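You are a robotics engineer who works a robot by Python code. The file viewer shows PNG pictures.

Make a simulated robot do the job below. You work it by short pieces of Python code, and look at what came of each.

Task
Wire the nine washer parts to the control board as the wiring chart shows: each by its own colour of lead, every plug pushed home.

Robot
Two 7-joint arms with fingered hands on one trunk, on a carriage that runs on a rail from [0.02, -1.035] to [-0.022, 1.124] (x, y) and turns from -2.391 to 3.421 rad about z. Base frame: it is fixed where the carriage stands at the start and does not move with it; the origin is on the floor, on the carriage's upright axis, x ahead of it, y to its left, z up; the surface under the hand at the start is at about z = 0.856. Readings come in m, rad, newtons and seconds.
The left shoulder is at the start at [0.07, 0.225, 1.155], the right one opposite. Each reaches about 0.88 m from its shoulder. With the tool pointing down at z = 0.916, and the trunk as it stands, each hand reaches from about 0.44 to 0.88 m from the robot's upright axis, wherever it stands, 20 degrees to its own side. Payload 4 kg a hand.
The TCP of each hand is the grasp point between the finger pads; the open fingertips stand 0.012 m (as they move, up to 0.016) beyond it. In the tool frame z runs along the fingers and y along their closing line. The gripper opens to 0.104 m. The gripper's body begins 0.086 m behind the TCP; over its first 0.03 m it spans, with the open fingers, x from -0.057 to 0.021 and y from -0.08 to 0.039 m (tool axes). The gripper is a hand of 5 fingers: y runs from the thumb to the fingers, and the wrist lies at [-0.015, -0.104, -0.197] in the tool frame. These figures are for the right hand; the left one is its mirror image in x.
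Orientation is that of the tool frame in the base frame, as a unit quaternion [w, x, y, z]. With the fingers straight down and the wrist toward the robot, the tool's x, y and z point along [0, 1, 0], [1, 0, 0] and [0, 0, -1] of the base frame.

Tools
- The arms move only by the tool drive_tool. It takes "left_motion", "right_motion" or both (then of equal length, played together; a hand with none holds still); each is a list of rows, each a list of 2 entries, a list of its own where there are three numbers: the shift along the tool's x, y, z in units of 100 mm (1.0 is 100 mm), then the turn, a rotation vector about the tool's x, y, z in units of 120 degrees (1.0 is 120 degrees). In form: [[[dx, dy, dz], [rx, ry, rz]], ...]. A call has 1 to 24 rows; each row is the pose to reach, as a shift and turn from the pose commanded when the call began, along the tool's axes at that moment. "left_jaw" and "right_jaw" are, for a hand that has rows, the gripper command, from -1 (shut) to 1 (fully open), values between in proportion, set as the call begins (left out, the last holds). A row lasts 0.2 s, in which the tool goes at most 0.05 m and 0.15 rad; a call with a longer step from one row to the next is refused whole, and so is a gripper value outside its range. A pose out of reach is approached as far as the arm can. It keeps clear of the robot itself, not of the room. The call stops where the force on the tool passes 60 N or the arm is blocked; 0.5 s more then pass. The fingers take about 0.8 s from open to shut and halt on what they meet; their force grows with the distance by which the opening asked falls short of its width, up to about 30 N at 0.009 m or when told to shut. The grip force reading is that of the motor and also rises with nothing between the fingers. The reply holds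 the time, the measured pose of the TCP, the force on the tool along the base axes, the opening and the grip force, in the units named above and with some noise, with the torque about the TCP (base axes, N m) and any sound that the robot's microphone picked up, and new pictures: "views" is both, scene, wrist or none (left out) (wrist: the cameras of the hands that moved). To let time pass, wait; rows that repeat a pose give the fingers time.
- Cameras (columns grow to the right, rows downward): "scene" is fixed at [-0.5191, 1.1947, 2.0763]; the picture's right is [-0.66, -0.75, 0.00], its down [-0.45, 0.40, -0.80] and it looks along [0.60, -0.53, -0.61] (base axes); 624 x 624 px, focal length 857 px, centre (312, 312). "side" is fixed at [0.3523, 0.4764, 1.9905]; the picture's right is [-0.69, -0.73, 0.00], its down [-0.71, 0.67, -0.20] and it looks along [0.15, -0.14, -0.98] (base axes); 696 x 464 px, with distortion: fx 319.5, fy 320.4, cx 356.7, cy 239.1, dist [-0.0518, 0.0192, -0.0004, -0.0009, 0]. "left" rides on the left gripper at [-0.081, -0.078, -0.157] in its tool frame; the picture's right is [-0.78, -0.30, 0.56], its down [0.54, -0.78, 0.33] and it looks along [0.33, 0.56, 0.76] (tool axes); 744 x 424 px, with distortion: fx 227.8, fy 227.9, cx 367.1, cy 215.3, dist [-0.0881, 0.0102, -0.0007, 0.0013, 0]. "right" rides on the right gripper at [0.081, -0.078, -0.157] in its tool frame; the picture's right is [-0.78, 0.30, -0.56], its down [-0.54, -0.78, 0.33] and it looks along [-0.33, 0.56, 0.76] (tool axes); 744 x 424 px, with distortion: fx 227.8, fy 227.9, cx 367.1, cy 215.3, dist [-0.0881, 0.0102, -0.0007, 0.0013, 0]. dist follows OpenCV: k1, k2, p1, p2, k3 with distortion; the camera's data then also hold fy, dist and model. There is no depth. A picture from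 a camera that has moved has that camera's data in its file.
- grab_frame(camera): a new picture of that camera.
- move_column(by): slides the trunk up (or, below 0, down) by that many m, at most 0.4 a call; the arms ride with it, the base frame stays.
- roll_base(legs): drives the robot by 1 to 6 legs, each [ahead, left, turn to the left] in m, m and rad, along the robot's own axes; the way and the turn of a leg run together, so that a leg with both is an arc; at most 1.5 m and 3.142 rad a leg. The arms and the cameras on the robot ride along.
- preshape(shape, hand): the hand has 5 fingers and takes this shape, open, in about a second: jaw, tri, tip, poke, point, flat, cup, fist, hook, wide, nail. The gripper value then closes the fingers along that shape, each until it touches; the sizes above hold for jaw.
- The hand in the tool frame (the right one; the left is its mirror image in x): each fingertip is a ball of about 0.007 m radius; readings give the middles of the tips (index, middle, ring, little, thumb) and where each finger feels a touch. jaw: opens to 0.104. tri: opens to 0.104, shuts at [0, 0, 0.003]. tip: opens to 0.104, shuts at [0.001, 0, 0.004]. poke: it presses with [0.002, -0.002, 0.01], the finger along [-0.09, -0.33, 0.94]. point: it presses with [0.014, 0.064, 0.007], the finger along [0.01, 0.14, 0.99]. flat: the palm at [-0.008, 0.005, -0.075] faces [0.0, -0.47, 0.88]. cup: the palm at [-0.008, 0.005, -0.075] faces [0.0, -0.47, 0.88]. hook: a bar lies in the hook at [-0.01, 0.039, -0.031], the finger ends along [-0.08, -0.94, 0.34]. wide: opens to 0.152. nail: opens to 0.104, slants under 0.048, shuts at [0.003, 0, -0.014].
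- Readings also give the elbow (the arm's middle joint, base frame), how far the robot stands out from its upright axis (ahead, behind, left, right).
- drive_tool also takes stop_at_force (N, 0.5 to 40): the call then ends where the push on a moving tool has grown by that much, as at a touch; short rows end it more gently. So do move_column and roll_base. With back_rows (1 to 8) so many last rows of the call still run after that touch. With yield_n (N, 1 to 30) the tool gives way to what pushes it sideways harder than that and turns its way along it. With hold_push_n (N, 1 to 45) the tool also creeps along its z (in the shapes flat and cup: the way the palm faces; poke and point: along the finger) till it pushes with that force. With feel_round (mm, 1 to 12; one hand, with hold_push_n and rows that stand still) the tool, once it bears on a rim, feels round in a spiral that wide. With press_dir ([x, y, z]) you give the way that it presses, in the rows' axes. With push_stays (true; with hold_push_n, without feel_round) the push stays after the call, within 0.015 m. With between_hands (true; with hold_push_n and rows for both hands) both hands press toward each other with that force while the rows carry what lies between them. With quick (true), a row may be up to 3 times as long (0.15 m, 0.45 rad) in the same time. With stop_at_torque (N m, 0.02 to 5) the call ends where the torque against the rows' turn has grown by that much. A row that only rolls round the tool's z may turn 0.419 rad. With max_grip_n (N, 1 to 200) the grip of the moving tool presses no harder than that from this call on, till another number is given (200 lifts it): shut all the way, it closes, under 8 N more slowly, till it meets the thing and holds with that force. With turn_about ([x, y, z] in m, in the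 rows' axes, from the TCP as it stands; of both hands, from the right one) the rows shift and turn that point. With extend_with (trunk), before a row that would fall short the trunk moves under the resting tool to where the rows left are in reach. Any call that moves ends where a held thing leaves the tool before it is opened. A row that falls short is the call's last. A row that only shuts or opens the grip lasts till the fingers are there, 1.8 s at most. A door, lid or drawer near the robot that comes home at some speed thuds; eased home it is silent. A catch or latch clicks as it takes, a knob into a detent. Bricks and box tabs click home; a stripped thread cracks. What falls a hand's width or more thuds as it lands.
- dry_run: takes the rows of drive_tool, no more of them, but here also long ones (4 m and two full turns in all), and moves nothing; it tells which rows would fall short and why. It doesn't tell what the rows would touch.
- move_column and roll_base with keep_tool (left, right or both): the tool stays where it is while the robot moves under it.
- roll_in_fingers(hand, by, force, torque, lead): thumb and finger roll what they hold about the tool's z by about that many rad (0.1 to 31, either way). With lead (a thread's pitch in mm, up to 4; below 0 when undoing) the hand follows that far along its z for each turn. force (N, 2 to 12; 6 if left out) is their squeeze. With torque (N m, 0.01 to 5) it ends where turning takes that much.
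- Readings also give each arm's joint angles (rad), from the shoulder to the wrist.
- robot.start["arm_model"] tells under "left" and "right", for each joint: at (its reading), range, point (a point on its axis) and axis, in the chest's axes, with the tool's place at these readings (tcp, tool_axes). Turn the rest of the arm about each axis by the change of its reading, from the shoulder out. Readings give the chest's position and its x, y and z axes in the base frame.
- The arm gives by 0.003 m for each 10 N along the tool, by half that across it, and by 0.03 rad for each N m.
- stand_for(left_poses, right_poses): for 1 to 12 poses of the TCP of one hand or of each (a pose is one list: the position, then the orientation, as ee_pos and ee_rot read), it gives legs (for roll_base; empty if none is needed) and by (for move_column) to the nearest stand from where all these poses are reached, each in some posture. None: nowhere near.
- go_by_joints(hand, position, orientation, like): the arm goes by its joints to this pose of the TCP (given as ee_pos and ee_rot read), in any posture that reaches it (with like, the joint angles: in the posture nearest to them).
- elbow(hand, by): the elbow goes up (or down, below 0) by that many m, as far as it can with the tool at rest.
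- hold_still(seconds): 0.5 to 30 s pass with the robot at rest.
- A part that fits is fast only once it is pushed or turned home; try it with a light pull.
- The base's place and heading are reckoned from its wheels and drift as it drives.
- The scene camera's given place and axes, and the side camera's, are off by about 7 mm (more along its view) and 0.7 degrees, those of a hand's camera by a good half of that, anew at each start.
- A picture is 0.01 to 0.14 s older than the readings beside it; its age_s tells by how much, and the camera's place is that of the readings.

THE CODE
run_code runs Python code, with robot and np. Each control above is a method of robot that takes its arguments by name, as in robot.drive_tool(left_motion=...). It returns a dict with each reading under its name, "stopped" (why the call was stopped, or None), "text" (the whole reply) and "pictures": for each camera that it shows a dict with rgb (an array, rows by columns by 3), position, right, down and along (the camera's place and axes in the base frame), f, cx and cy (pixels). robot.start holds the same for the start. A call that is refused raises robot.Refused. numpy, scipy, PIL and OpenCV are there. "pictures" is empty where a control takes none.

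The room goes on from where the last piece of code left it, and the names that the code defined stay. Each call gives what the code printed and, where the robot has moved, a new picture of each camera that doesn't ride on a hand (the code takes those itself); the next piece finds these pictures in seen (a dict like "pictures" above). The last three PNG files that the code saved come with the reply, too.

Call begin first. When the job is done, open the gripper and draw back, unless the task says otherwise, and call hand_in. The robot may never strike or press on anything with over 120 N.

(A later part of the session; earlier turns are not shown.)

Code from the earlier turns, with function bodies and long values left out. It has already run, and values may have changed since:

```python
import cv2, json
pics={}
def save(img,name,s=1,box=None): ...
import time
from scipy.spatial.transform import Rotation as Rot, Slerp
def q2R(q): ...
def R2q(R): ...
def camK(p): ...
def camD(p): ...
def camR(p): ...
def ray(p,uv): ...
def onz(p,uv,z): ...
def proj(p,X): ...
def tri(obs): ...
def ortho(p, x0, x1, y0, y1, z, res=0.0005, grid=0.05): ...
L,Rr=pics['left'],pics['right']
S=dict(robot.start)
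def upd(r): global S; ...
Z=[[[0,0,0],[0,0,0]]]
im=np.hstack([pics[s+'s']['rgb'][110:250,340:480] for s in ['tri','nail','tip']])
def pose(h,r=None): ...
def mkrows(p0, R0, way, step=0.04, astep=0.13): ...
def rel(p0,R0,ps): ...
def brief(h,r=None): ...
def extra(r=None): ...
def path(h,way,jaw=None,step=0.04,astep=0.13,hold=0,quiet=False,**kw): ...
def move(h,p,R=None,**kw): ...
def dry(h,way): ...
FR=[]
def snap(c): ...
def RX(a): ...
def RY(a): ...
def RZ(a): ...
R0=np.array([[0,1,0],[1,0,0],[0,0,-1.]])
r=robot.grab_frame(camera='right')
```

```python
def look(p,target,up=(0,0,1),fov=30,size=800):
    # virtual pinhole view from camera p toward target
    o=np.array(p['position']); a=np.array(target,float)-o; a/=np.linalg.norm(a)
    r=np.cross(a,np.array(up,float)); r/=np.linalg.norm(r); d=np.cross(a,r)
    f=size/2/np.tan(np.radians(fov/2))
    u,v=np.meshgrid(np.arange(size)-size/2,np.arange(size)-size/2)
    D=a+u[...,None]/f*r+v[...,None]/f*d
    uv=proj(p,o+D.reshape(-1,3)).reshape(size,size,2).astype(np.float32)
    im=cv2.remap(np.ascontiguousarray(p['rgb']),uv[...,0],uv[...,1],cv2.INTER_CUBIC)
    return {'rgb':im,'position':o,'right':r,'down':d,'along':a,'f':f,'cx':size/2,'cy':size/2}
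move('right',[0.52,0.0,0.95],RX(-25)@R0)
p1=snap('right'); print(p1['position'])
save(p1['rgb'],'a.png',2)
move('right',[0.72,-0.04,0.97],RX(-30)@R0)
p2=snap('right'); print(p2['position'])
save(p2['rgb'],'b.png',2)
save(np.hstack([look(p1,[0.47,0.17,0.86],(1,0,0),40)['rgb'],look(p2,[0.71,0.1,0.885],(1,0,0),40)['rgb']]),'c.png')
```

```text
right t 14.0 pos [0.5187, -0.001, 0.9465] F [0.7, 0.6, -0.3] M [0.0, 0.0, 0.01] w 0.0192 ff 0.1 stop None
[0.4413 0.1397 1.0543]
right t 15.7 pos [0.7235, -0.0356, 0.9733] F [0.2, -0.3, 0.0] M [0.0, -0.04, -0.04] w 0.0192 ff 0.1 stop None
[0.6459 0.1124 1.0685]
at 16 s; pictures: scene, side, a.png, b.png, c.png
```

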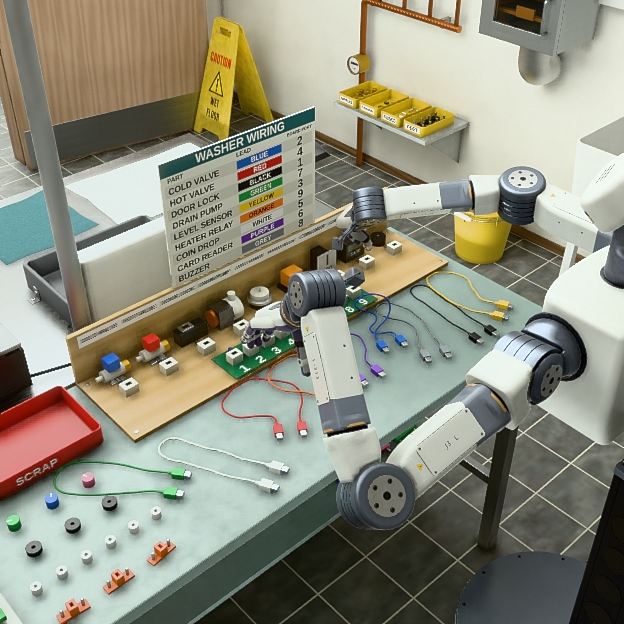

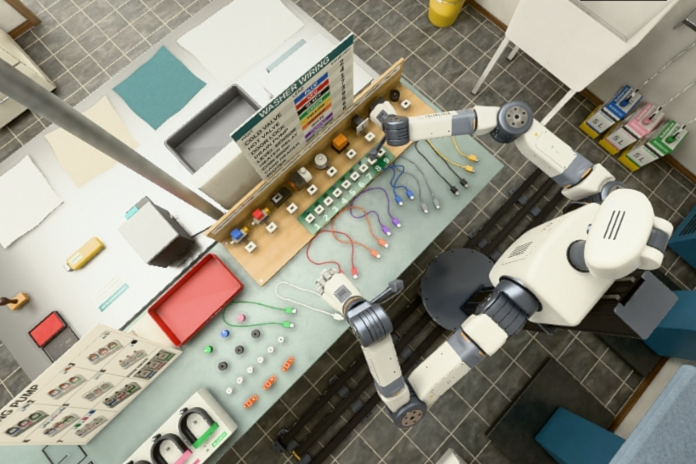

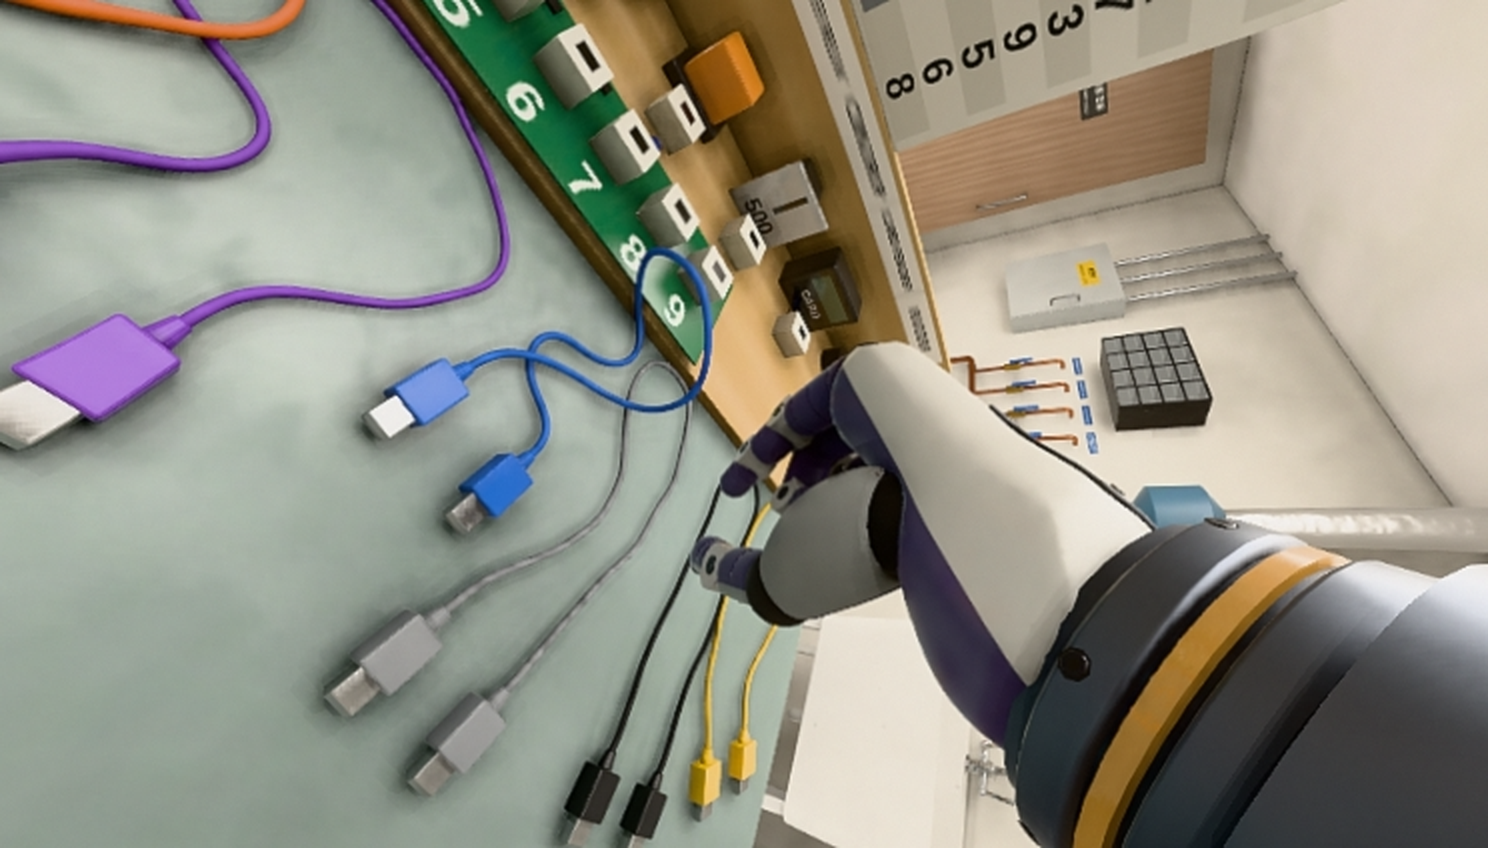

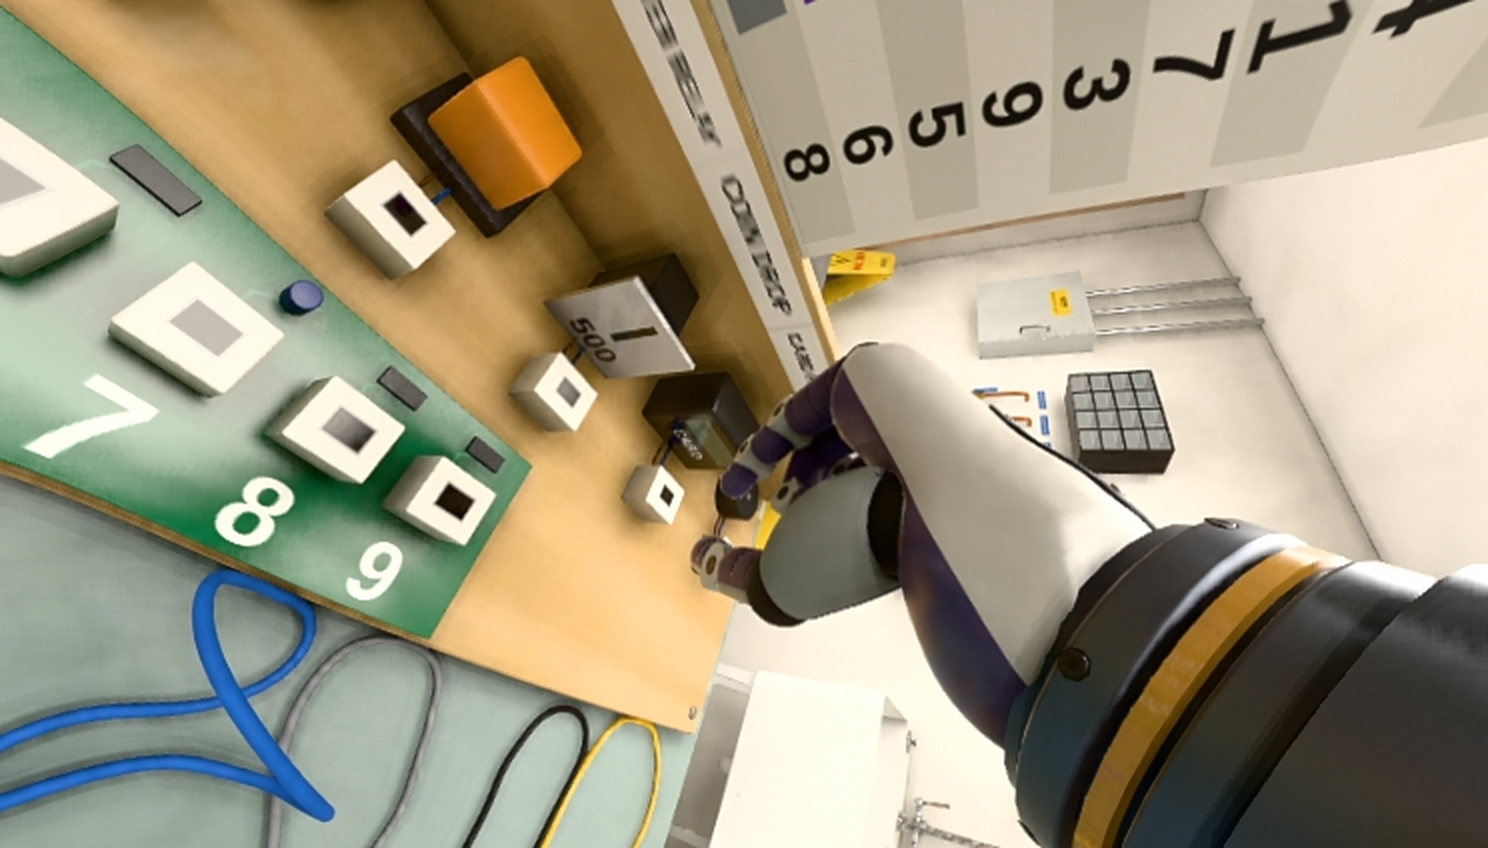

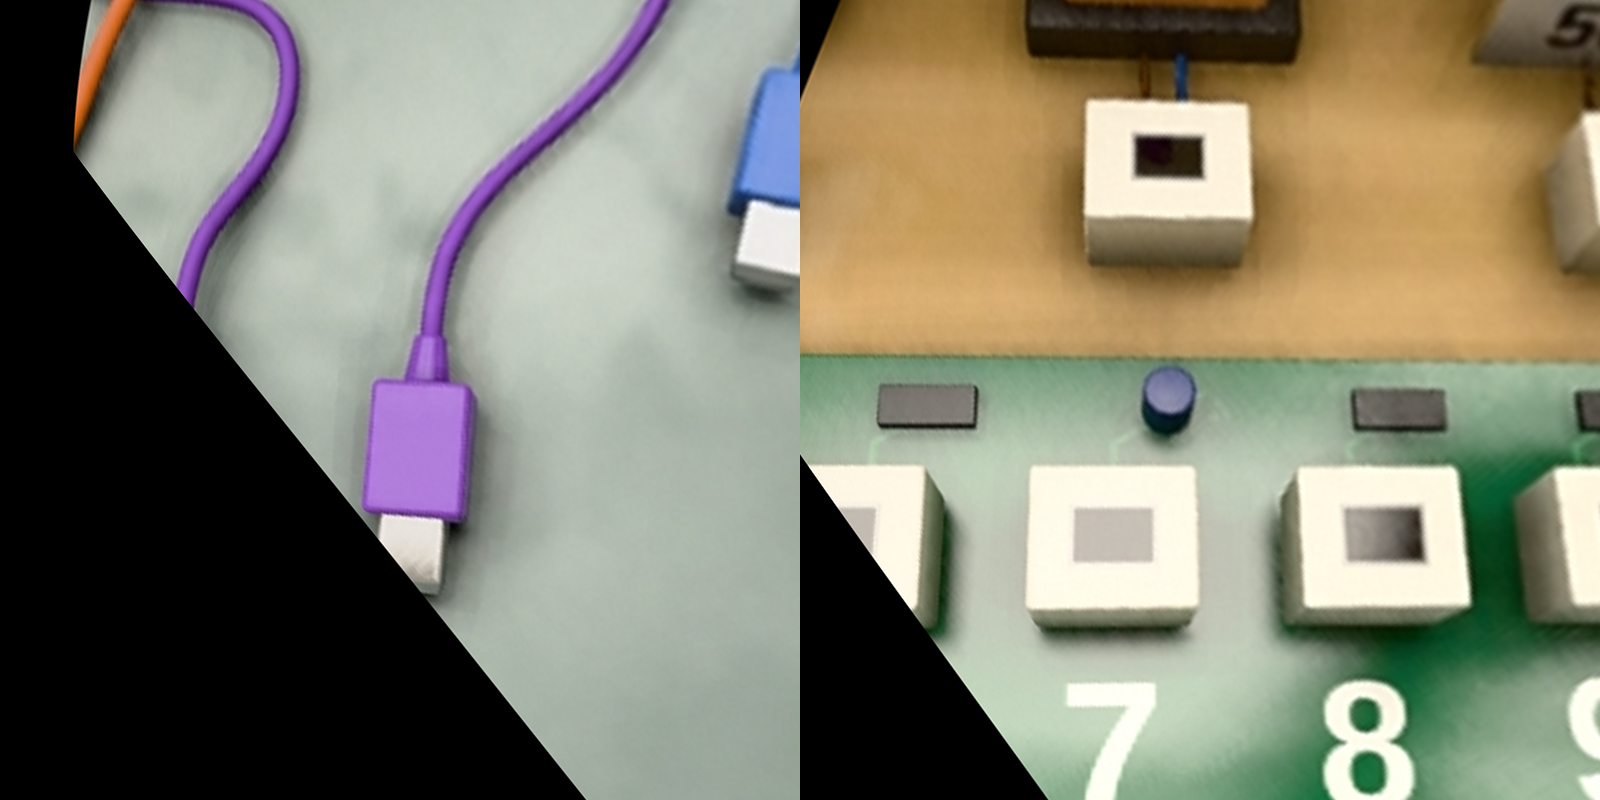

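```python
upd(robot.hold_still(seconds=0.5)); brief('right')
CAL=[]
def calview(h,p,R):
    d=dry(h,[(p,R)])['text'].split('\n')[0]
    if not d.startswith('every row'): print('skip',p,d); return
    move(h,p,R,hold=4,quiet=True)
    pp,RR=pose(h)
    print(h,(pp-p)*1000,np.degrees(Rot.from_matrix(RR@R.T).as_rotvec()),S['stopped'],S['chest position'])
    CAL.append(snap(h))
for p,R in [([0.70,-0.04,1.0],R0),([0.70,-0.15,1.0],RZ(20)@R0),([0.66,-0.18,0.99],RZ(50)@RY(-10)@R0),([0.66,0.0,0.99],RZ(30)@RY(-20)@R0),([0.70,0.08,0.99],RZ(60)@R0),([0.68,0.12,0.99],RZ(20)@RX(-20)@R0),([0.62,0.1,0.99],RZ(40)@RY(-25)@R0),([0.68,0.0,1.03],RZ(-15)@RX(10)@R0),([0.6,-0.15,1.08],R0)]:
    calview('right',np.array(p),R)
save(np.vstack([np.hstack([c['rgb'] for c in CAL[i:i+2]]) for i in range(0,len(CAL)-1,2)]),'a.png')
```

```text
right t 16.2 pos [0.7238, -0.0357, 0.9734] F [-0.09, -0.24, 0.1] M [0.03, -0.02, -0.04] w 0.0192 ff 0.1 stop None
right [-1.3 -3.  -0.4] [-0.3242 -0.1621  0.    ] None [0.0003, -0.0, 1.1519]
right [-0.8 -0.7  1.4] [ 0.385   0.1502 -0.2094] None [0.0002, -0.0002, 1.1519]
skip [ 0.66 -0.18  0.99] right hand would fall short: row 1 (row 1: joint 7 at its end (1 is at the shoulder); short by 0.026 m and 0.279 rad; another posture of the arm reaches the last pose; with extend_with the robot looks for a place from which the rows are in reach)
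right [-1.6  0.3 -5.4] [-0.3077  0.2757  0.0838] None [0.0003, -0.0011, 1.1555]
skip [0.7  0.08 0.99] right hand would fall short: row 1 (row 1: joint 7 at its end (1 is at the shoulder); short by 0.034 m and 0.244 rad; another posture of the arm reaches the last pose; with extend_with the robot looks for a place from which the rows are in reach)
right [0.3 0.6 2. ] [ 0.1046 -0.1702  0.0409] None [-0.0004, 0.0018, 1.1563]
right [ 0.8 -1.   0.4] [-0.0516 -0.0577  0.0556] None [0.0002, 0.0006, 1.1488]
right [-1.   2.   2.8] [-0.0853  0.1077 -0.08  ] None [0.0002, 0.0008, 1.1488]
right [-0.6  0.6 -1.7] [ 0.1621 -0.1621  0.3242] None [0.0004, -0.0001, 1.1447]
at 30 s; pictures: scene, side, a.png
```

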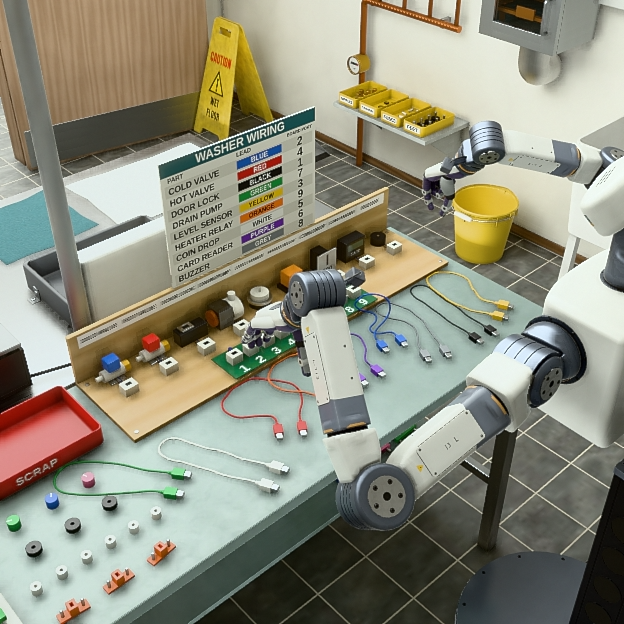

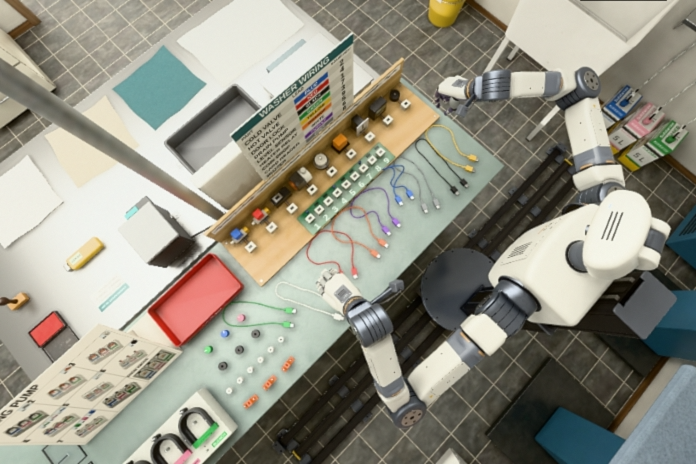

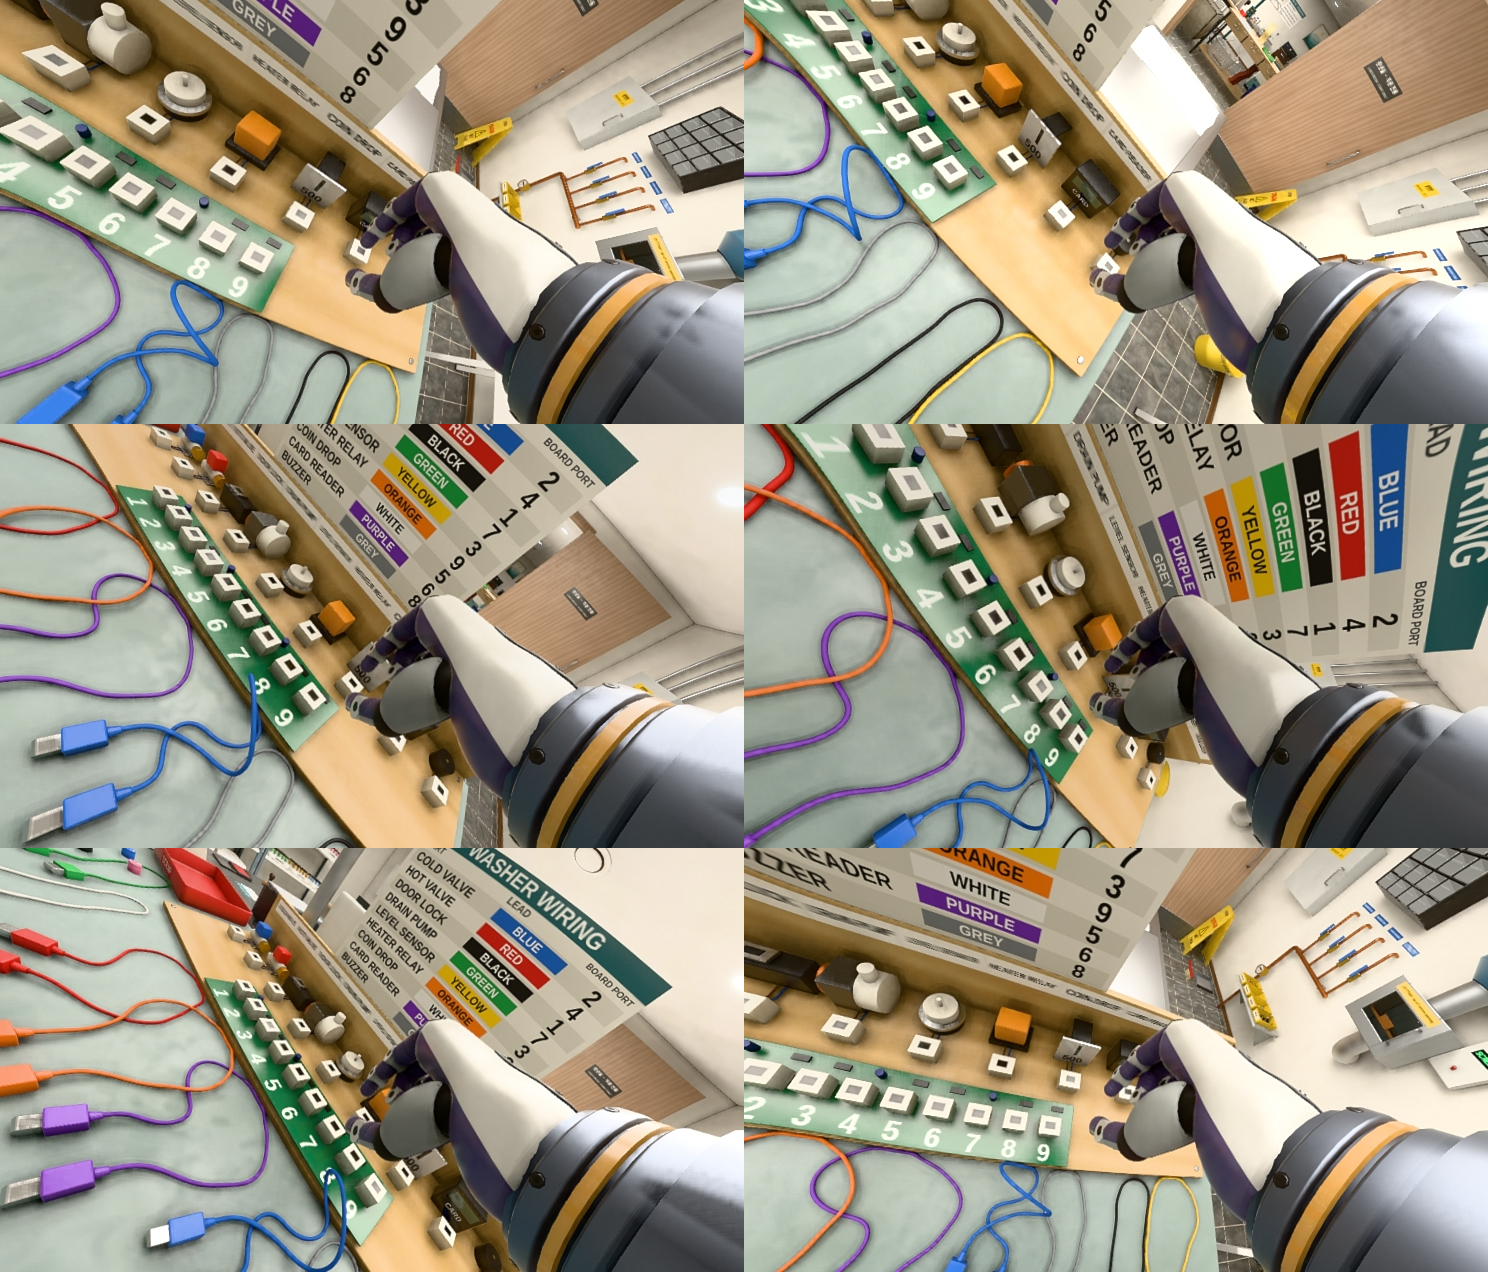

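```python
upd(robot.preshape(shape='tip',hand='left'))
upd(robot.drive_tool(left_motion=Z*2,left_jaw=-0.62))
for p,R in [([0.62,0.5,1.05],R0),([0.70,0.48,1.0],R0),([0.70,0.58,1.0],RZ(-20)@R0),([0.66,0.62,0.99],RZ(-40)@RY(-10)@R0),([0.66,0.42,0.99],RZ(-30)@RY(-20)@R0),([0.70,0.36,0.99],RZ(-50)@R0),([0.68,0.3,0.99],RZ(-20)@RX(20)@R0),([0.70,0.22,0.98],RZ(-30)@RX(30)@R0),([0.62,0.25,0.99],RZ(-40)@RY(-25)@R0),([0.68,0.4,1.03],RZ(15)@RX(-10)@R0),([0.55,0.5,1.08],R0)]:
    calview('left',np.array(p),R)
CL=[c for c in CAL if c['hand']=='left']
save(np.vstack([np.hstack([c['rgb'] for c in CL[i:i+2]]) for i in range(0,min(8,len(CL)-1),2)]),'a.png')
print(S['left_joint angles'])
```

```text
left [-1.2  2.2  2.5] [0. 0. 0.] None [-0.0004, 0.0004, 1.1467]
left [ 1.6  0.  -1.5] [0. 0. 0.] None [-0.0003, 0.0004, 1.1467]
skip [0.7  0.58 1.  ] left hand would fall short: row 1 (row 1: joint 1, 5 at its end (1 is at the shoulder); short by 0.035 m and 0.122 rad; no clear posture reaches the last pose from here; it does with the tool turned by [0.489, -0.175, 0.0] rad about the base axes; with extend_with the robot looks for a place from which the rows are in reach)
skip [0.66 0.62 0.99] left hand would fall short: row 1 (row 1: joint 1, 5 at its end (1 is at the shoulder); short by 0.068 m and 0.332 rad; no clear posture reaches the last pose from here; it does with the tool turned by [0.401, -0.332, 0.087] rad about the base axes; with extend_with the robot looks for a place from which the rows are in reach)
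left [ 0.3 -0.6 -0.9] [-0.0247 -0.1308  0.2191] None [-0.0006, -0.0003, 1.1485]
left [-0.6 -2.1 -0.4] [ 0.0293  0.2546 -0.1219] None [-0.0011, 0.0003, 1.1455]
left [ 1.   2.2 -0.2] [0.0432 0.2088 0.0308] None [0.0011, 0.0005, 1.1451]
left [-0.8 -1.1  5.1] [-0.0109 -0.5167 -0.0869] None [0.0012, 0.0006, 1.1447]
left [-1.9  1.1 -4. ] [-0.115   0.3582 -0.1927] None [0.0008, 0.0004, 1.1435]
left [-0.2 -0.7 -0.4] [0.0158 0.0172 0.0861] None [0.0, -0.0006, 1.1448]
left [-2.6  0.   1.7] [ 0.1621  0.     -0.1621] None [-0.0005, -0.0004, 1.1443]
[-0.23, 2.019, 0.202, 1.588, 1.923, -0.874, 0.134]
at 50 s; pictures: scene, side, a.png
```

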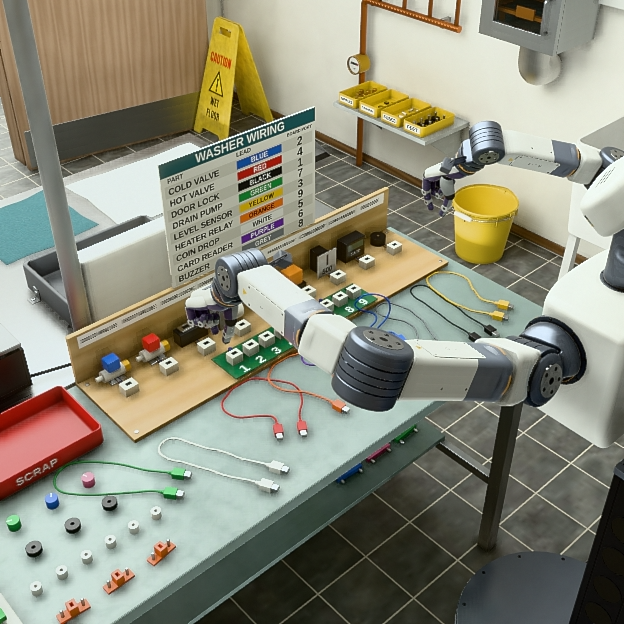

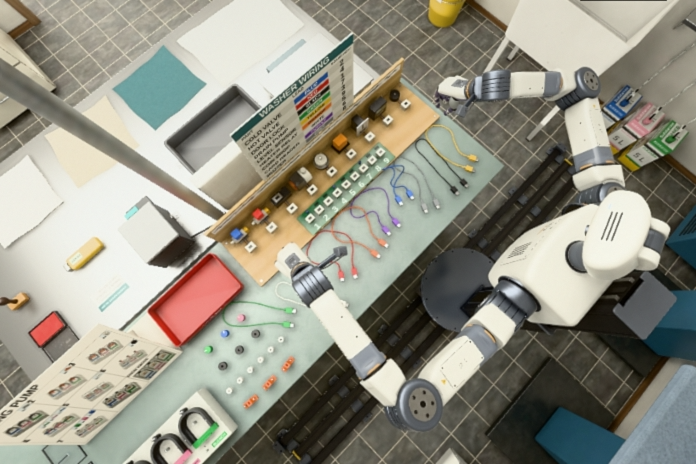

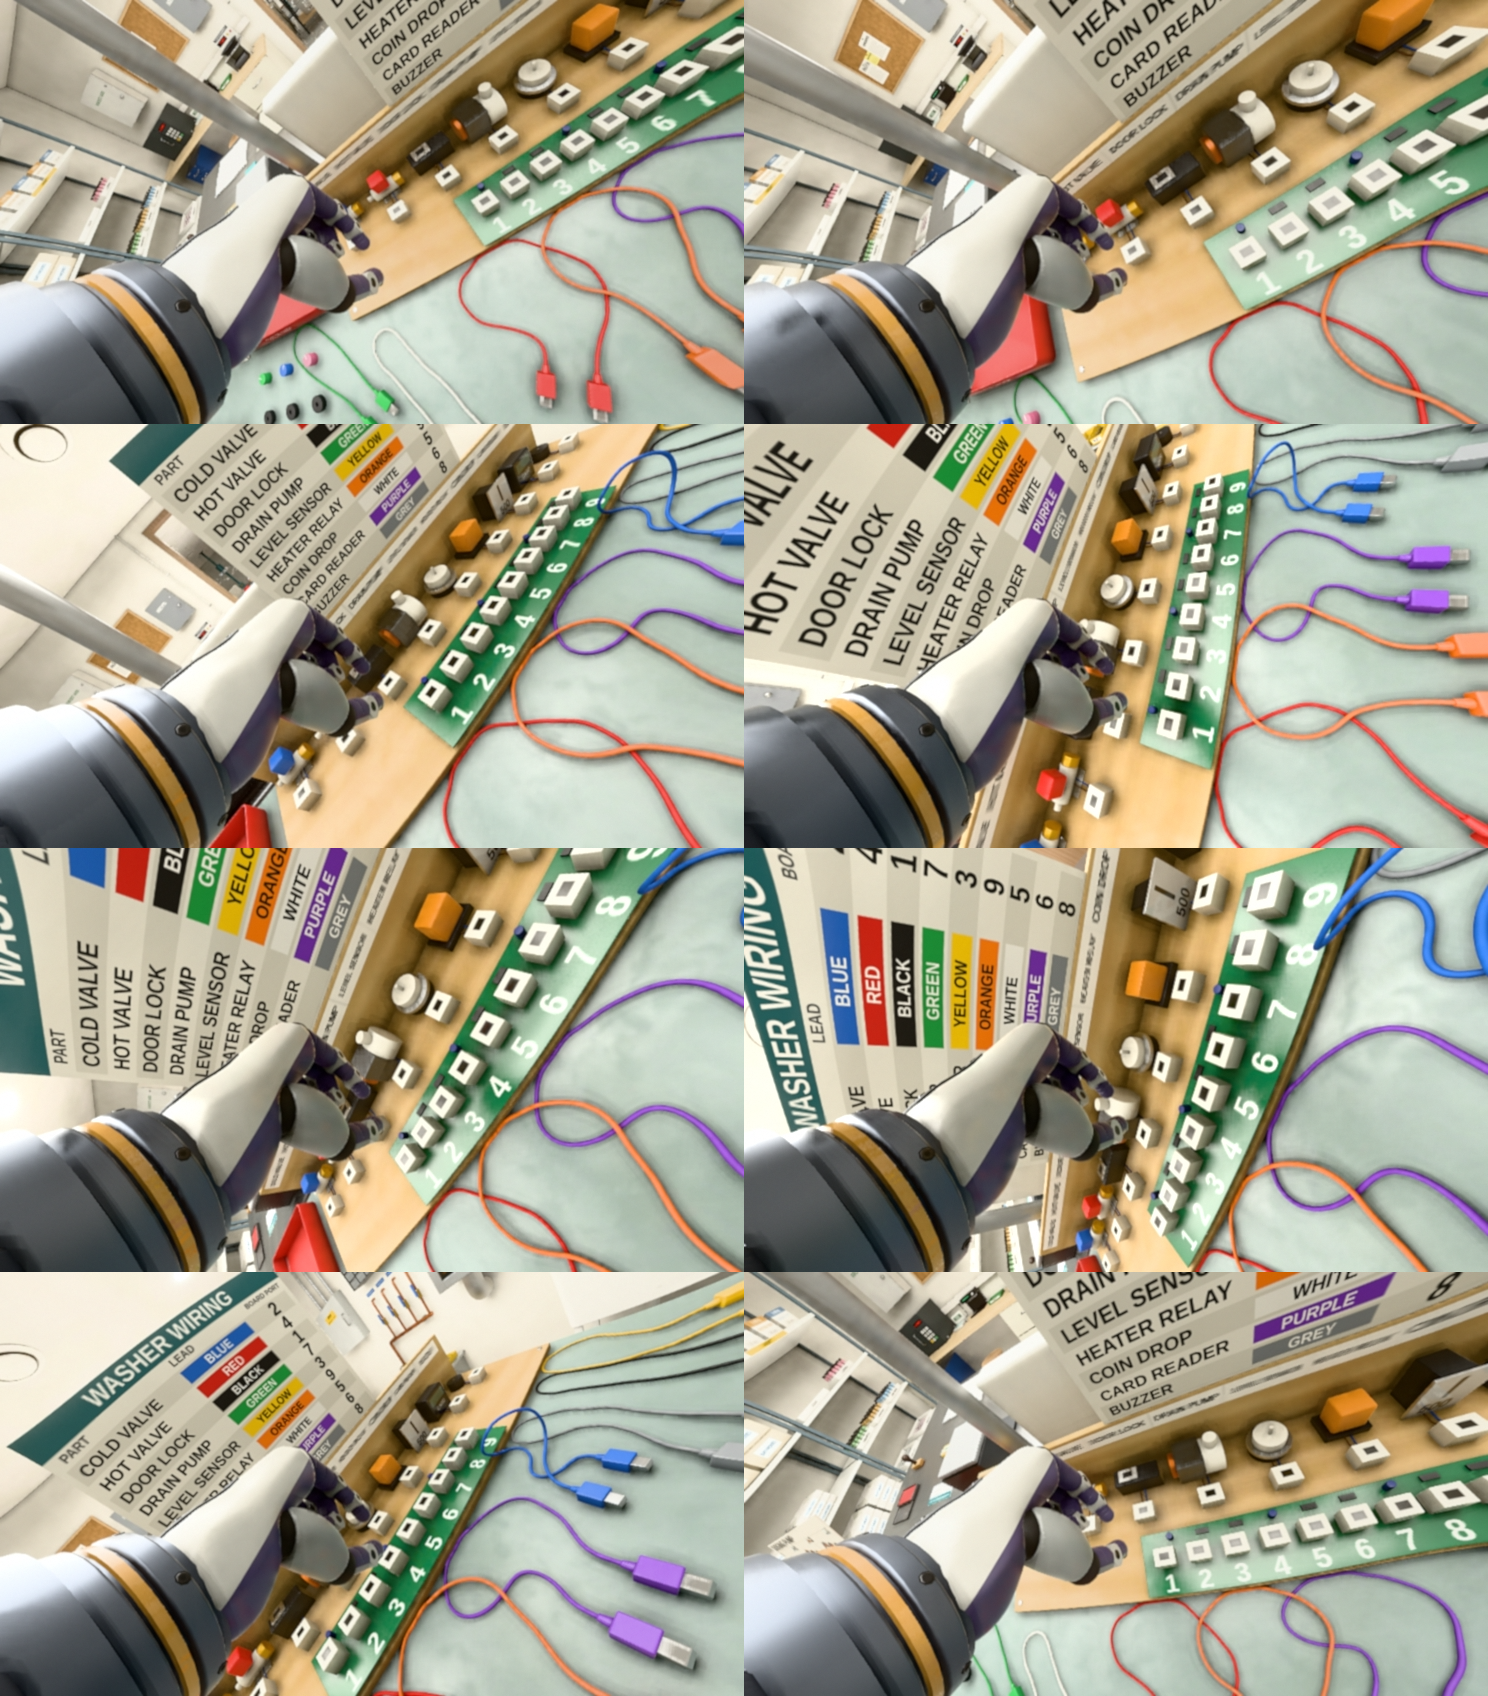

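```python
from scipy.optimize import least_squares
from scipy.ndimage import gaussian_filter
DEL={'left':np.zeros(6),'right':np.zeros(6),'scene':np.zeros(6),'side':np.zeros(6)}
def corr(p,d):
    q=dict(p); R=camR(p); q['position']=np.array(p['position'])+R@d[:3]
    R2=R@Rot.from_rotvec(d[3:]).as_matrix(); q['right'],q['down'],q['along']=R2.T; return q
def layout(t):
    # x,y,z port5, yaw, pitch, parts dx,dy,dz,pitch
    c,s=np.cos(t[3]),np.sin(t[3]); ex=np.array([c,s,0]); ey=np.array([-s,c,0]); o=np.array(t[:3])
    return np.array([o-ey*t[4]*(i-4) for i in range(9)]+[o+ex*t[5]+ey*t[6]+[0,0,t[7]]-ey*t[8]*(i-4) for i in range(9)])
T=np.array([0.681,0.206,0.885,0.024,0.045,0.074,0,-0.002,0.1])
def patch(p,C,yaw,half=0.022,res=0.00025):
    g=np.arange(-half,half+res/2,res); A,B=np.meshgrid(-g,-g,indexing='ij')
    c,s=np.cos(yaw),np.sin(yaw)
    P=np.c_[C[0]+c*A.ravel()-s*B.ravel(),C[1]+s*A.ravel()+c*B.ravel(),np.full(A.size,C[2])]
    uv=proj(p,P).reshape(A.shape+(2,)).astype(np.float32)
    h,w=p['rgb'].shape[:2]
    ok=(uv[...,0]>1)&(uv[...,0]<w-2)&(uv[...,1]>1)&(uv[...,1]<h-2)
    return cv2.remap(np.ascontiguousarray(p['rgb']),uv[...,0],uv[...,1],cv2.INTER_CUBIC),ok
res=0.00025
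g=np.arange(-0.011,0.011+res/2,res); g2=np.arange(-0.013,0.013+res/2,res)
TM=gaussian_filter(1.-((abs(g)[:,None]<0.0047)&(abs(g2)[None,:]<0.0067)),2.5).astype(np.float32)
def detect(p,C,yaw,half=0.022):
    cc=(np.array(C)-p['position'])@camR(p)
    if cc[2]<0.03 or np.hypot(cc[0],cc[1])/cc[2]>2.2: return None
    im,ok=patch(p,C,yaw,half)
    n=im.shape[0]//2
    if not ok[n-56:n+57,n-64:n+65].all(): return None
    gr=im.astype(np.float32).mean(2)
    m=cv2.matchTemplate(gr,TM,cv2.TM_CCOEFF_NORMED)
    i,j=np.unravel_index(m.argmax(),m.shape)
    if i in(0,m.shape[0]-1) or j in (0,m.shape[1]-1): return None
    di=0.5*(m[i-1,j]-m[i+1,j])/(m[i-1,j]-2*m[i,j]+m[i+1,j]); dj=0.5*(m[i,j-1]-m[i,j+1])/(m[i,j-1]-2*m[i,j]+m[i,j+1])
    a=-((i+di)-(m.shape[0]-1)/2)*res; b=-((j+dj)-(m.shape[1]-1)/2)*res
    c,s=np.cos(yaw),np.sin(yaw)
    P=np.array(C)+[c*a-s*b,s*a+c*b,0]
    return proj(p,P)[0],m[i,j],P
def gather(views,thr=0.85):
    obs=[];X=layout(T)
    for k,p in enumerate(views):
        q=corr(p,DEL[p['hand']])
        for i in range(18):
            if np.linalg.norm(X[i]-q['position'])>0.36: continue
            d=detect(q,X[i],T[3])
            if d and d[1]>thr: obs.append((k,i,d[0]))
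    return obs
for it in range(3):
    obs=gather(CAL,0.8 if it==0 else 0.87)
    def fun(v):
        X=layout(v[:9]); D={'left':v[9:15],'right':v[15:21]}
        Q=[corr(p,D[p['hand']]) for p in CAL]
        return np.concatenate([proj(Q[k],X[i])[0]-uv for k,i,uv in obs])
    s=least_squares(fun,np.r_[T,DEL['left'],DEL['right']],loss='soft_l1',f_scale=0.5,x_scale=0.001)
    T=s.x[:9];DEL['left']=s.x[9:15];DEL['right']=s.x[15:21]
    e=s.fun.reshape(-1,2)
    print(len(obs),'rms',np.sqrt((e**2).mean()),T,DEL['left'],DEL['right'])
for k in range(len(CAL)):
    m=[j for j,o in enumerate(obs) if o[0]==k]; print(k,CAL[k]['hand'],len(m),e[m].mean(0),e[m].std(0))
print(np.sqrt(np.diag(np.linalg.inv(s.jac.T@s.jac)))*0.3*1000)
print(layout(T))
```

```text
105 rms 0.49145567451348465 [ 0.6825  0.2026  0.8894  0.0166  0.0451  0.0754 -0.0001 -0.0059  0.1002] [ 0.0042  0.0003 -0.0031  0.006  -0.0037  0.0021] [-0.0002  0.0021 -0.      0.0012  0.0091 -0.0002]
110 rms 0.4884756188025433 [ 0.6825  0.2027  0.8894  0.0171  0.0451  0.0753 -0.0001 -0.0059  0.1002] [ 0.0042  0.0007 -0.0031  0.0066 -0.0037  0.0008] [ 0.      0.0018  0.      0.0009  0.0081 -0.0006]
110 rms 0.4885315579185864 [ 0.6825  0.2027  0.8894  0.0171  0.0451  0.0753 -0.0001 -0.0059  0.1002] [ 0.0042  0.0007 -0.0031  0.0065 -0.0037  0.0009] [ 0.      0.0018  0.      0.0009  0.0081 -0.0006]
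0 right 8 [-0.1388  0.265 ] [0.1372 0.1176]
1 right 5 [-0.5299  0.3174] [0.0996 0.1092]
2 right 7 [ 0.9986 -0.6159] [0.0489 0.2201]
3 right 11 [ 0.0825 -0.1359] [0.1145 0.1118]
4 right 6 [-0.5031  0.8234] [0.1533 0.2099]
5 right 7 [ 0.1435 -0.2846] [0.1355 0.1629]
code8:59: RuntimeWarning: Mean of empty slice.
  m=[j for j,o in enumerate(obs) if o[0]==k]; print(k,CAL[k]['hand'],len(m),e[m].mean(0),e[m].std(0))
numpy/_core/_methods.py:136: RuntimeWarning: invalid value encountered in divide
  ret = um.true_divide(
numpy/_core/_methods.py:222: RuntimeWarning: Degrees of freedom <= 0 for slice
  ret = _var(a, axis=axis, dtype=dtype, out=out, ddof=ddof,
numpy/_core/_methods.py:180: RuntimeWarning: invalid value encountered in divide
  arrmean = um.true_divide(arrmean, div, out=arrmean,
numpy/_core/_methods.py:211: RuntimeWarning: invalid value encountered in divide
  ret = um.true_divide(
6 right 0 [nan nan] [nan nan]
7 left 2 [ 0.115  -0.3715] [0.0036 0.0085]
8 left 9 [0.0909 0.2458] [0.0907 0.0988]
9 left 7 [-0.5671  0.4435] [0.0869 0.1086]
10 left 9 [ 0.1618 -0.2637] [0.097  0.2495]
11 left 11 [ 0.6874 -0.804 ] [0.1729 0.4194]
12 left 13 [-0.5281  0.4012] [0.2789 0.221 ]
13 left 7 [0.4864 0.1251] [0.2201 0.0599]
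14 left 8 [-0.2641 -0.3369] [0.0758 0.0393]
15 left 0 [nan nan] [nan nan]
[0.174  0.1709 0.2238 0.668  0.0315 0.1667 0.1123 0.247  0.0791 0.4602 0.45   0.2874 1.2963 1.4033 0.7829 0.51   0.6942 0.3629 1.8991 1.7567 1.222 ]
[[ 0.6794  0.3829  0.8894]
 [ 0.6802  0.3378  0.8894]
 [ 0.681   0.2928  0.8894]
 [ 0.6817  0.2477  0.8894]
 [ 0.6825  0.2027  0.8894]
 [ 0.6833  0.1576  0.8894]
 [ 0.6841  0.1126  0.8894]
 [ 0.6848  0.0675  0.8894]
 [ 0.6856  0.0225  0.8894]
 [ 0.751   0.6045  0.8835]
 [ 0.7527  0.5044  0.8835]
 [ 0.7544  0.4042  0.8835]
 [ 0.7561  0.304   0.8835]
 [ 0.7578  0.2039  0.8835]
 [ 0.7596  0.1037  0.8835]
 [ 0.7613  0.0035  0.8835]
 [ 0.763  -0.0966  0.8835]
 [ 0.7647 -0.1968  0.8835]]
at 50 s; pictures: none, as the robot has not moved
```

```python
AM=robot.start['arm_model']
AMn={h:{k:np.array(v,float) for k,v in AM[h].items()} for h in AM}
for h in AMn:
    AMn[h]['axis']/=np.linalg.norm(AMn[h]['axis'],axis=1,keepdims=True)
    U,_,Vt=np.linalg.svd(AMn[h]['tool_axes'].T); AMn[h]['R']=U@Vt
def rod(a,t):
    K=np.array([[0,-a[2],a[1]],[a[2],0,-a[0]],[-a[1],a[0],0]]); return np.eye(3)+np.sin(t)*K+(1-np.cos(t))*K@K
def fk(h,q):
    m=AMn[h]; R=np.eye(3); t=np.zeros(3); P=[];A=[]
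    for i in range(7):
        P.append(R@m['point'][i]+t); A.append(R@m['axis'][i])
        Ri=rod(m['axis'][i],q[i]-m['at'][i]); t=t+R@(m['point'][i]-Ri@m['point'][i]); R=R@Ri
    return R@m['tcp']+t,R@m['R'],np.array(P),np.array(A)
def chest(r=None):
    r=r or S; return np.array(r['chest position']),np.array(r['chest axes']).T
def ik(h,p,R,q0,ch=None,it=80,center=0.3):
    c,Rc=ch or chest(); p=Rc.T@(np.array(p)-c); R=Rc.T@R
    lo,hi=AMn[h]['range'].T; q=np.array(q0,float); mid=(lo+hi)/2; half=(hi-lo)/2
    for k in range(it):
        pp,RR,P,A=fk(h,q)
        e=np.r_[p-pp,0.3*Rot.from_matrix(R@RR.T).as_rotvec()]
        J=np.vstack([np.cross(A,pp-P).T,0.3*A.T])
        Ji=J.T@np.linalg.inv(J@J.T+1e-4*np.eye(6))
        dq=Ji@e
        if k<it-8 and center:
            u=(q-mid)/half; dq+=(np.eye(7)-np.linalg.pinv(J)@J)@(-center*u**5)
        n=np.abs(dq).max()
        if n>0.3: dq*=0.3/n
        q=np.clip(q+dq,lo,hi)
    pp,RR,P,A=fk(h,q)
    err=np.linalg.norm(np.r_[p-pp,0.3*Rot.from_matrix(R@RR.T).as_rotvec()])
    return q,err,np.minimum(q-lo,hi-q).min(),(P@Rc.T+c)
for h in['left','right']:
    c,Rc=chest(); pp,RR,P,A=fk(h,S[h+'_joint angles']); print(h,Rc@pp+c,S[h+'_ee_pos'],S[h+'_joint angles'], RR.T@A[6])
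rng=np.random.default_rng(0)
def ikall(h,p,R,ch=None,n=10):
    lo,hi=AMn[h]['range'].T; out=[]
    for k in range(n):
        q,err,mg,P=ik(h,p,R,rng.uniform(lo,hi)*0.8,ch,it=60)
        if err<0.002 and not any(np.abs(q-o[0]).max()<0.5 for o in out): out.append((q,mg,P))
    return sorted(out,key=lambda o:-o[1])
t0=time.time()
for case,yaw in(('A',90),('C',-90)):
    for y in([0.2,0,-0.2] if case=='A' else [-0.2,-0.4,-0.6]):
        for nm,p,R in(('pick',[0.45,y,0.865],RY(40)@RZ(yaw)@R0),('ins',[0.72,y,0.9],RY(-50)@RZ(yaw)@R0)):
            o=ikall('right',p,R,(np.array([0,0,1.155]),np.eye(3)))
            print(case,y,nm,[(np.round(q,1).tolist(),round(mg,2),np.round(P[3],2).tolist()) for q,mg,P in o[:2]])
print(time.time()-t0)
```

```text
left [0.5478 0.4999 1.0808] [0.5474, 0.5, 1.0817] [-0.23, 2.019, 0.202, 1.588, 1.923, -0.874, 0.134] [ 0.0001 -0.6018 -0.7987]
right [ 0.5988 -0.1502  1.0787] [0.5987, -0.149, 1.079] [1.648, 0.693, -1.276, 1.773, -2.007, 1.569, -2.128] [0.     0.6018 0.7987]
A 0.2 pick [([1.3, -0.2, -1.7, 0.8, -0.8, 1.2, 2.5], np.float64(0.23), [0.39, -0.15, 1.07]), ([1.1, -0.2, -1.2, 0.8, 1.8, -1.4, -0.5], np.float64(0.2), [0.37, -0.14, 1.02])]
A 0.2 ins [([1.4, -0.1, -1.7, 0.9, 1.0, -0.4, -0.5], np.float64(0.28), [0.4, -0.16, 1.1])]
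A 0 pick [([1.4, 0.4, -1.7, 1.3, -0.7, 1.3, 2.4], np.float64(0.56), [0.38, -0.34, 1.09]), ([1.1, 0.4, -1.2, 1.3, 2.0, -1.5, -0.5], np.float64(0.49), [0.36, -0.33, 1.0])]
A 0 ins [([1.3, 0.4, -1.4, 1.4, 1.0, -0.5, -0.8], np.float64(0.83), [0.37, -0.35, 1.06]), ([1.7, 0.3, -2.2, 1.4, 0.5, -0.1, 0.4], np.float64(0.37), [0.4, -0.32, 1.19])]
A -0.2 pick [([1.4, 0.8, -1.7, 1.3, -0.7, 1.5, 2.2], np.float64(0.52), [0.32, -0.45, 1.11]), ([1.1, 0.8, -1.2, 1.3, 2.1, -1.7, -0.8], np.float64(0.35), [0.3, -0.45, 1.04])]
A -0.2 ins [([1.0, 0.8, -1.0, 1.4, 1.5, -0.6, -1.5], np.float64(1.1), [0.29, -0.45, 1.03]), ([1.0, 0.8, -1.0, 1.4, -1.6, 0.6, 1.6], np.float64(1.1), [0.29, -0.45, 1.03])]
C -0.2 pick [([1.7, 0.3, -2.2, 1.4, 1.9, -1.9, 2.3], np.float64(0.08), [0.4, -0.31, 1.19])]
C -0.2 ins [([1.6, 0.3, -2.1, 1.4, -2.4, 1.5, 0.1], np.float64(0.44), [0.4, -0.32, 1.17]), ([0.6, -0.1, -0.3, 1.4, -0.8, -1.5, 2.1], np.float64(0.33), [0.28, -0.19, 0.89])]
C -0.4 pick [([0.8, -0.3, 0.7, 1.5, -1.7, -1.8, 0.4], np.float64(0.07), [0.31, -0.13, 0.93]), ([1.7, 0.7, -2.2, 1.5, -1.6, 1.9, -1.2], np.float64(0.07), [0.33, -0.44, 1.18])]
C -0.4 ins [([0.6, 0.1, 0.1, 1.5, -0.6, -1.2, 1.7], np.float64(0.5), [0.27, -0.26, 0.88]), ([0.6, -0.1, 0.3, 1.5, 2.4, 1.1, -1.6], np.float64(0.31), [0.28, -0.2, 0.89])]
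C -0.6 pick [([1.0, 0.0, 1.0, 1.1, -1.7, -1.5, 0.3], np.float64(0.44), [0.36, -0.25, 0.98]), ([1.3, -0.1, 1.6, 1.1, 0.9, 1.2, -2.6], np.float64(0.34), [0.4, -0.22, 1.07])]
C -0.6 ins [([0.7, 0.5, 0.2, 1.1, -0.2, -1.0, 1.6], np.float64(0.87), [0.27, -0.38, 0.93]), ([0.9, 0.1, 0.8, 1.1, -0.5, -0.8, 1.1], np.float64(0.51), [0.34, -0.28, 0.95])]
3.067810535430908
at 50 s; pictures: none, as the robot has not moved
```

```python
def goj(h,p,R,like=None):
    kw={} if like is None else {'like':[float(x) for x in like]}
    r=upd(robot.go_by_joints(hand=h,position=[float(x) for x in p],orientation=R2q(R),**kw)); brief(h); print(r[h+'_joint angles']); extra(); return r
RA={'right':RZ(90)@R0,'left':RZ(-90)@R0}
print(dry('left',[([0.6,0.25,1.08],RA['left'])])['text'])
q,err,mg,P=ik('right',[0.55,-0.1,1.12],R0,[1.648, 0.693, -1.276, 1.773, -2.007+np.pi, -1.569, -2.128+np.pi]); print(q,err,mg)
move('left',[0.6,0.25,1.08],RA['left'],hold=2); print(S['left_joint angles'])
goj('right',[0.55,-0.1,1.12],R0,q)
print(dry('right',[([0.55,0.08,1.07],RX(45)@R0)])['text'])
```

```text
every row is in reach
left fingertips at the last pose, as now bent (base frame): [[0.604, 0.234, 1.075], [0.613, 0.253, 1.126], [0.629, 0.257, 1.135], [0.64, 0.258, 1.141], [0.604, 0.268, 1.076]]
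[ 2.0253  0.6283 -1.6008  1.8539  1.3823 -1.4781  1.2368] 3.32430774726297e-16 0.5290176916311511
left t 53.6 pos [0.6026, 0.2502, 1.081] F [-0.11, -0.2, -0.36] M [0.01, 0.01, 0.02] w 0.0212 ff 0.1 stop None
[-1.025, 2.433, 0.976, 1.141, 2.653, -1.368, -1.335]
right t 58.5 pos [0.5488, -0.1014, 1.12] F [0.3, 0.2, -0.2] M [0.0, 0.0, 0.0] w 0.0192 ff 0.1 stop None
[1.979, 0.634, -1.546, 1.859, 1.358, -1.51, 1.227]
every row is in reach
right fingertips at the last pose, as now bent (base frame): [[0.569, 0.084, 1.066], [0.548, 0.042, 1.097], [0.545, 0.024, 1.091], [0.544, 0.012, 1.088], [0.534, 0.083, 1.067]]
at 59 s; pictures: scene, side
```

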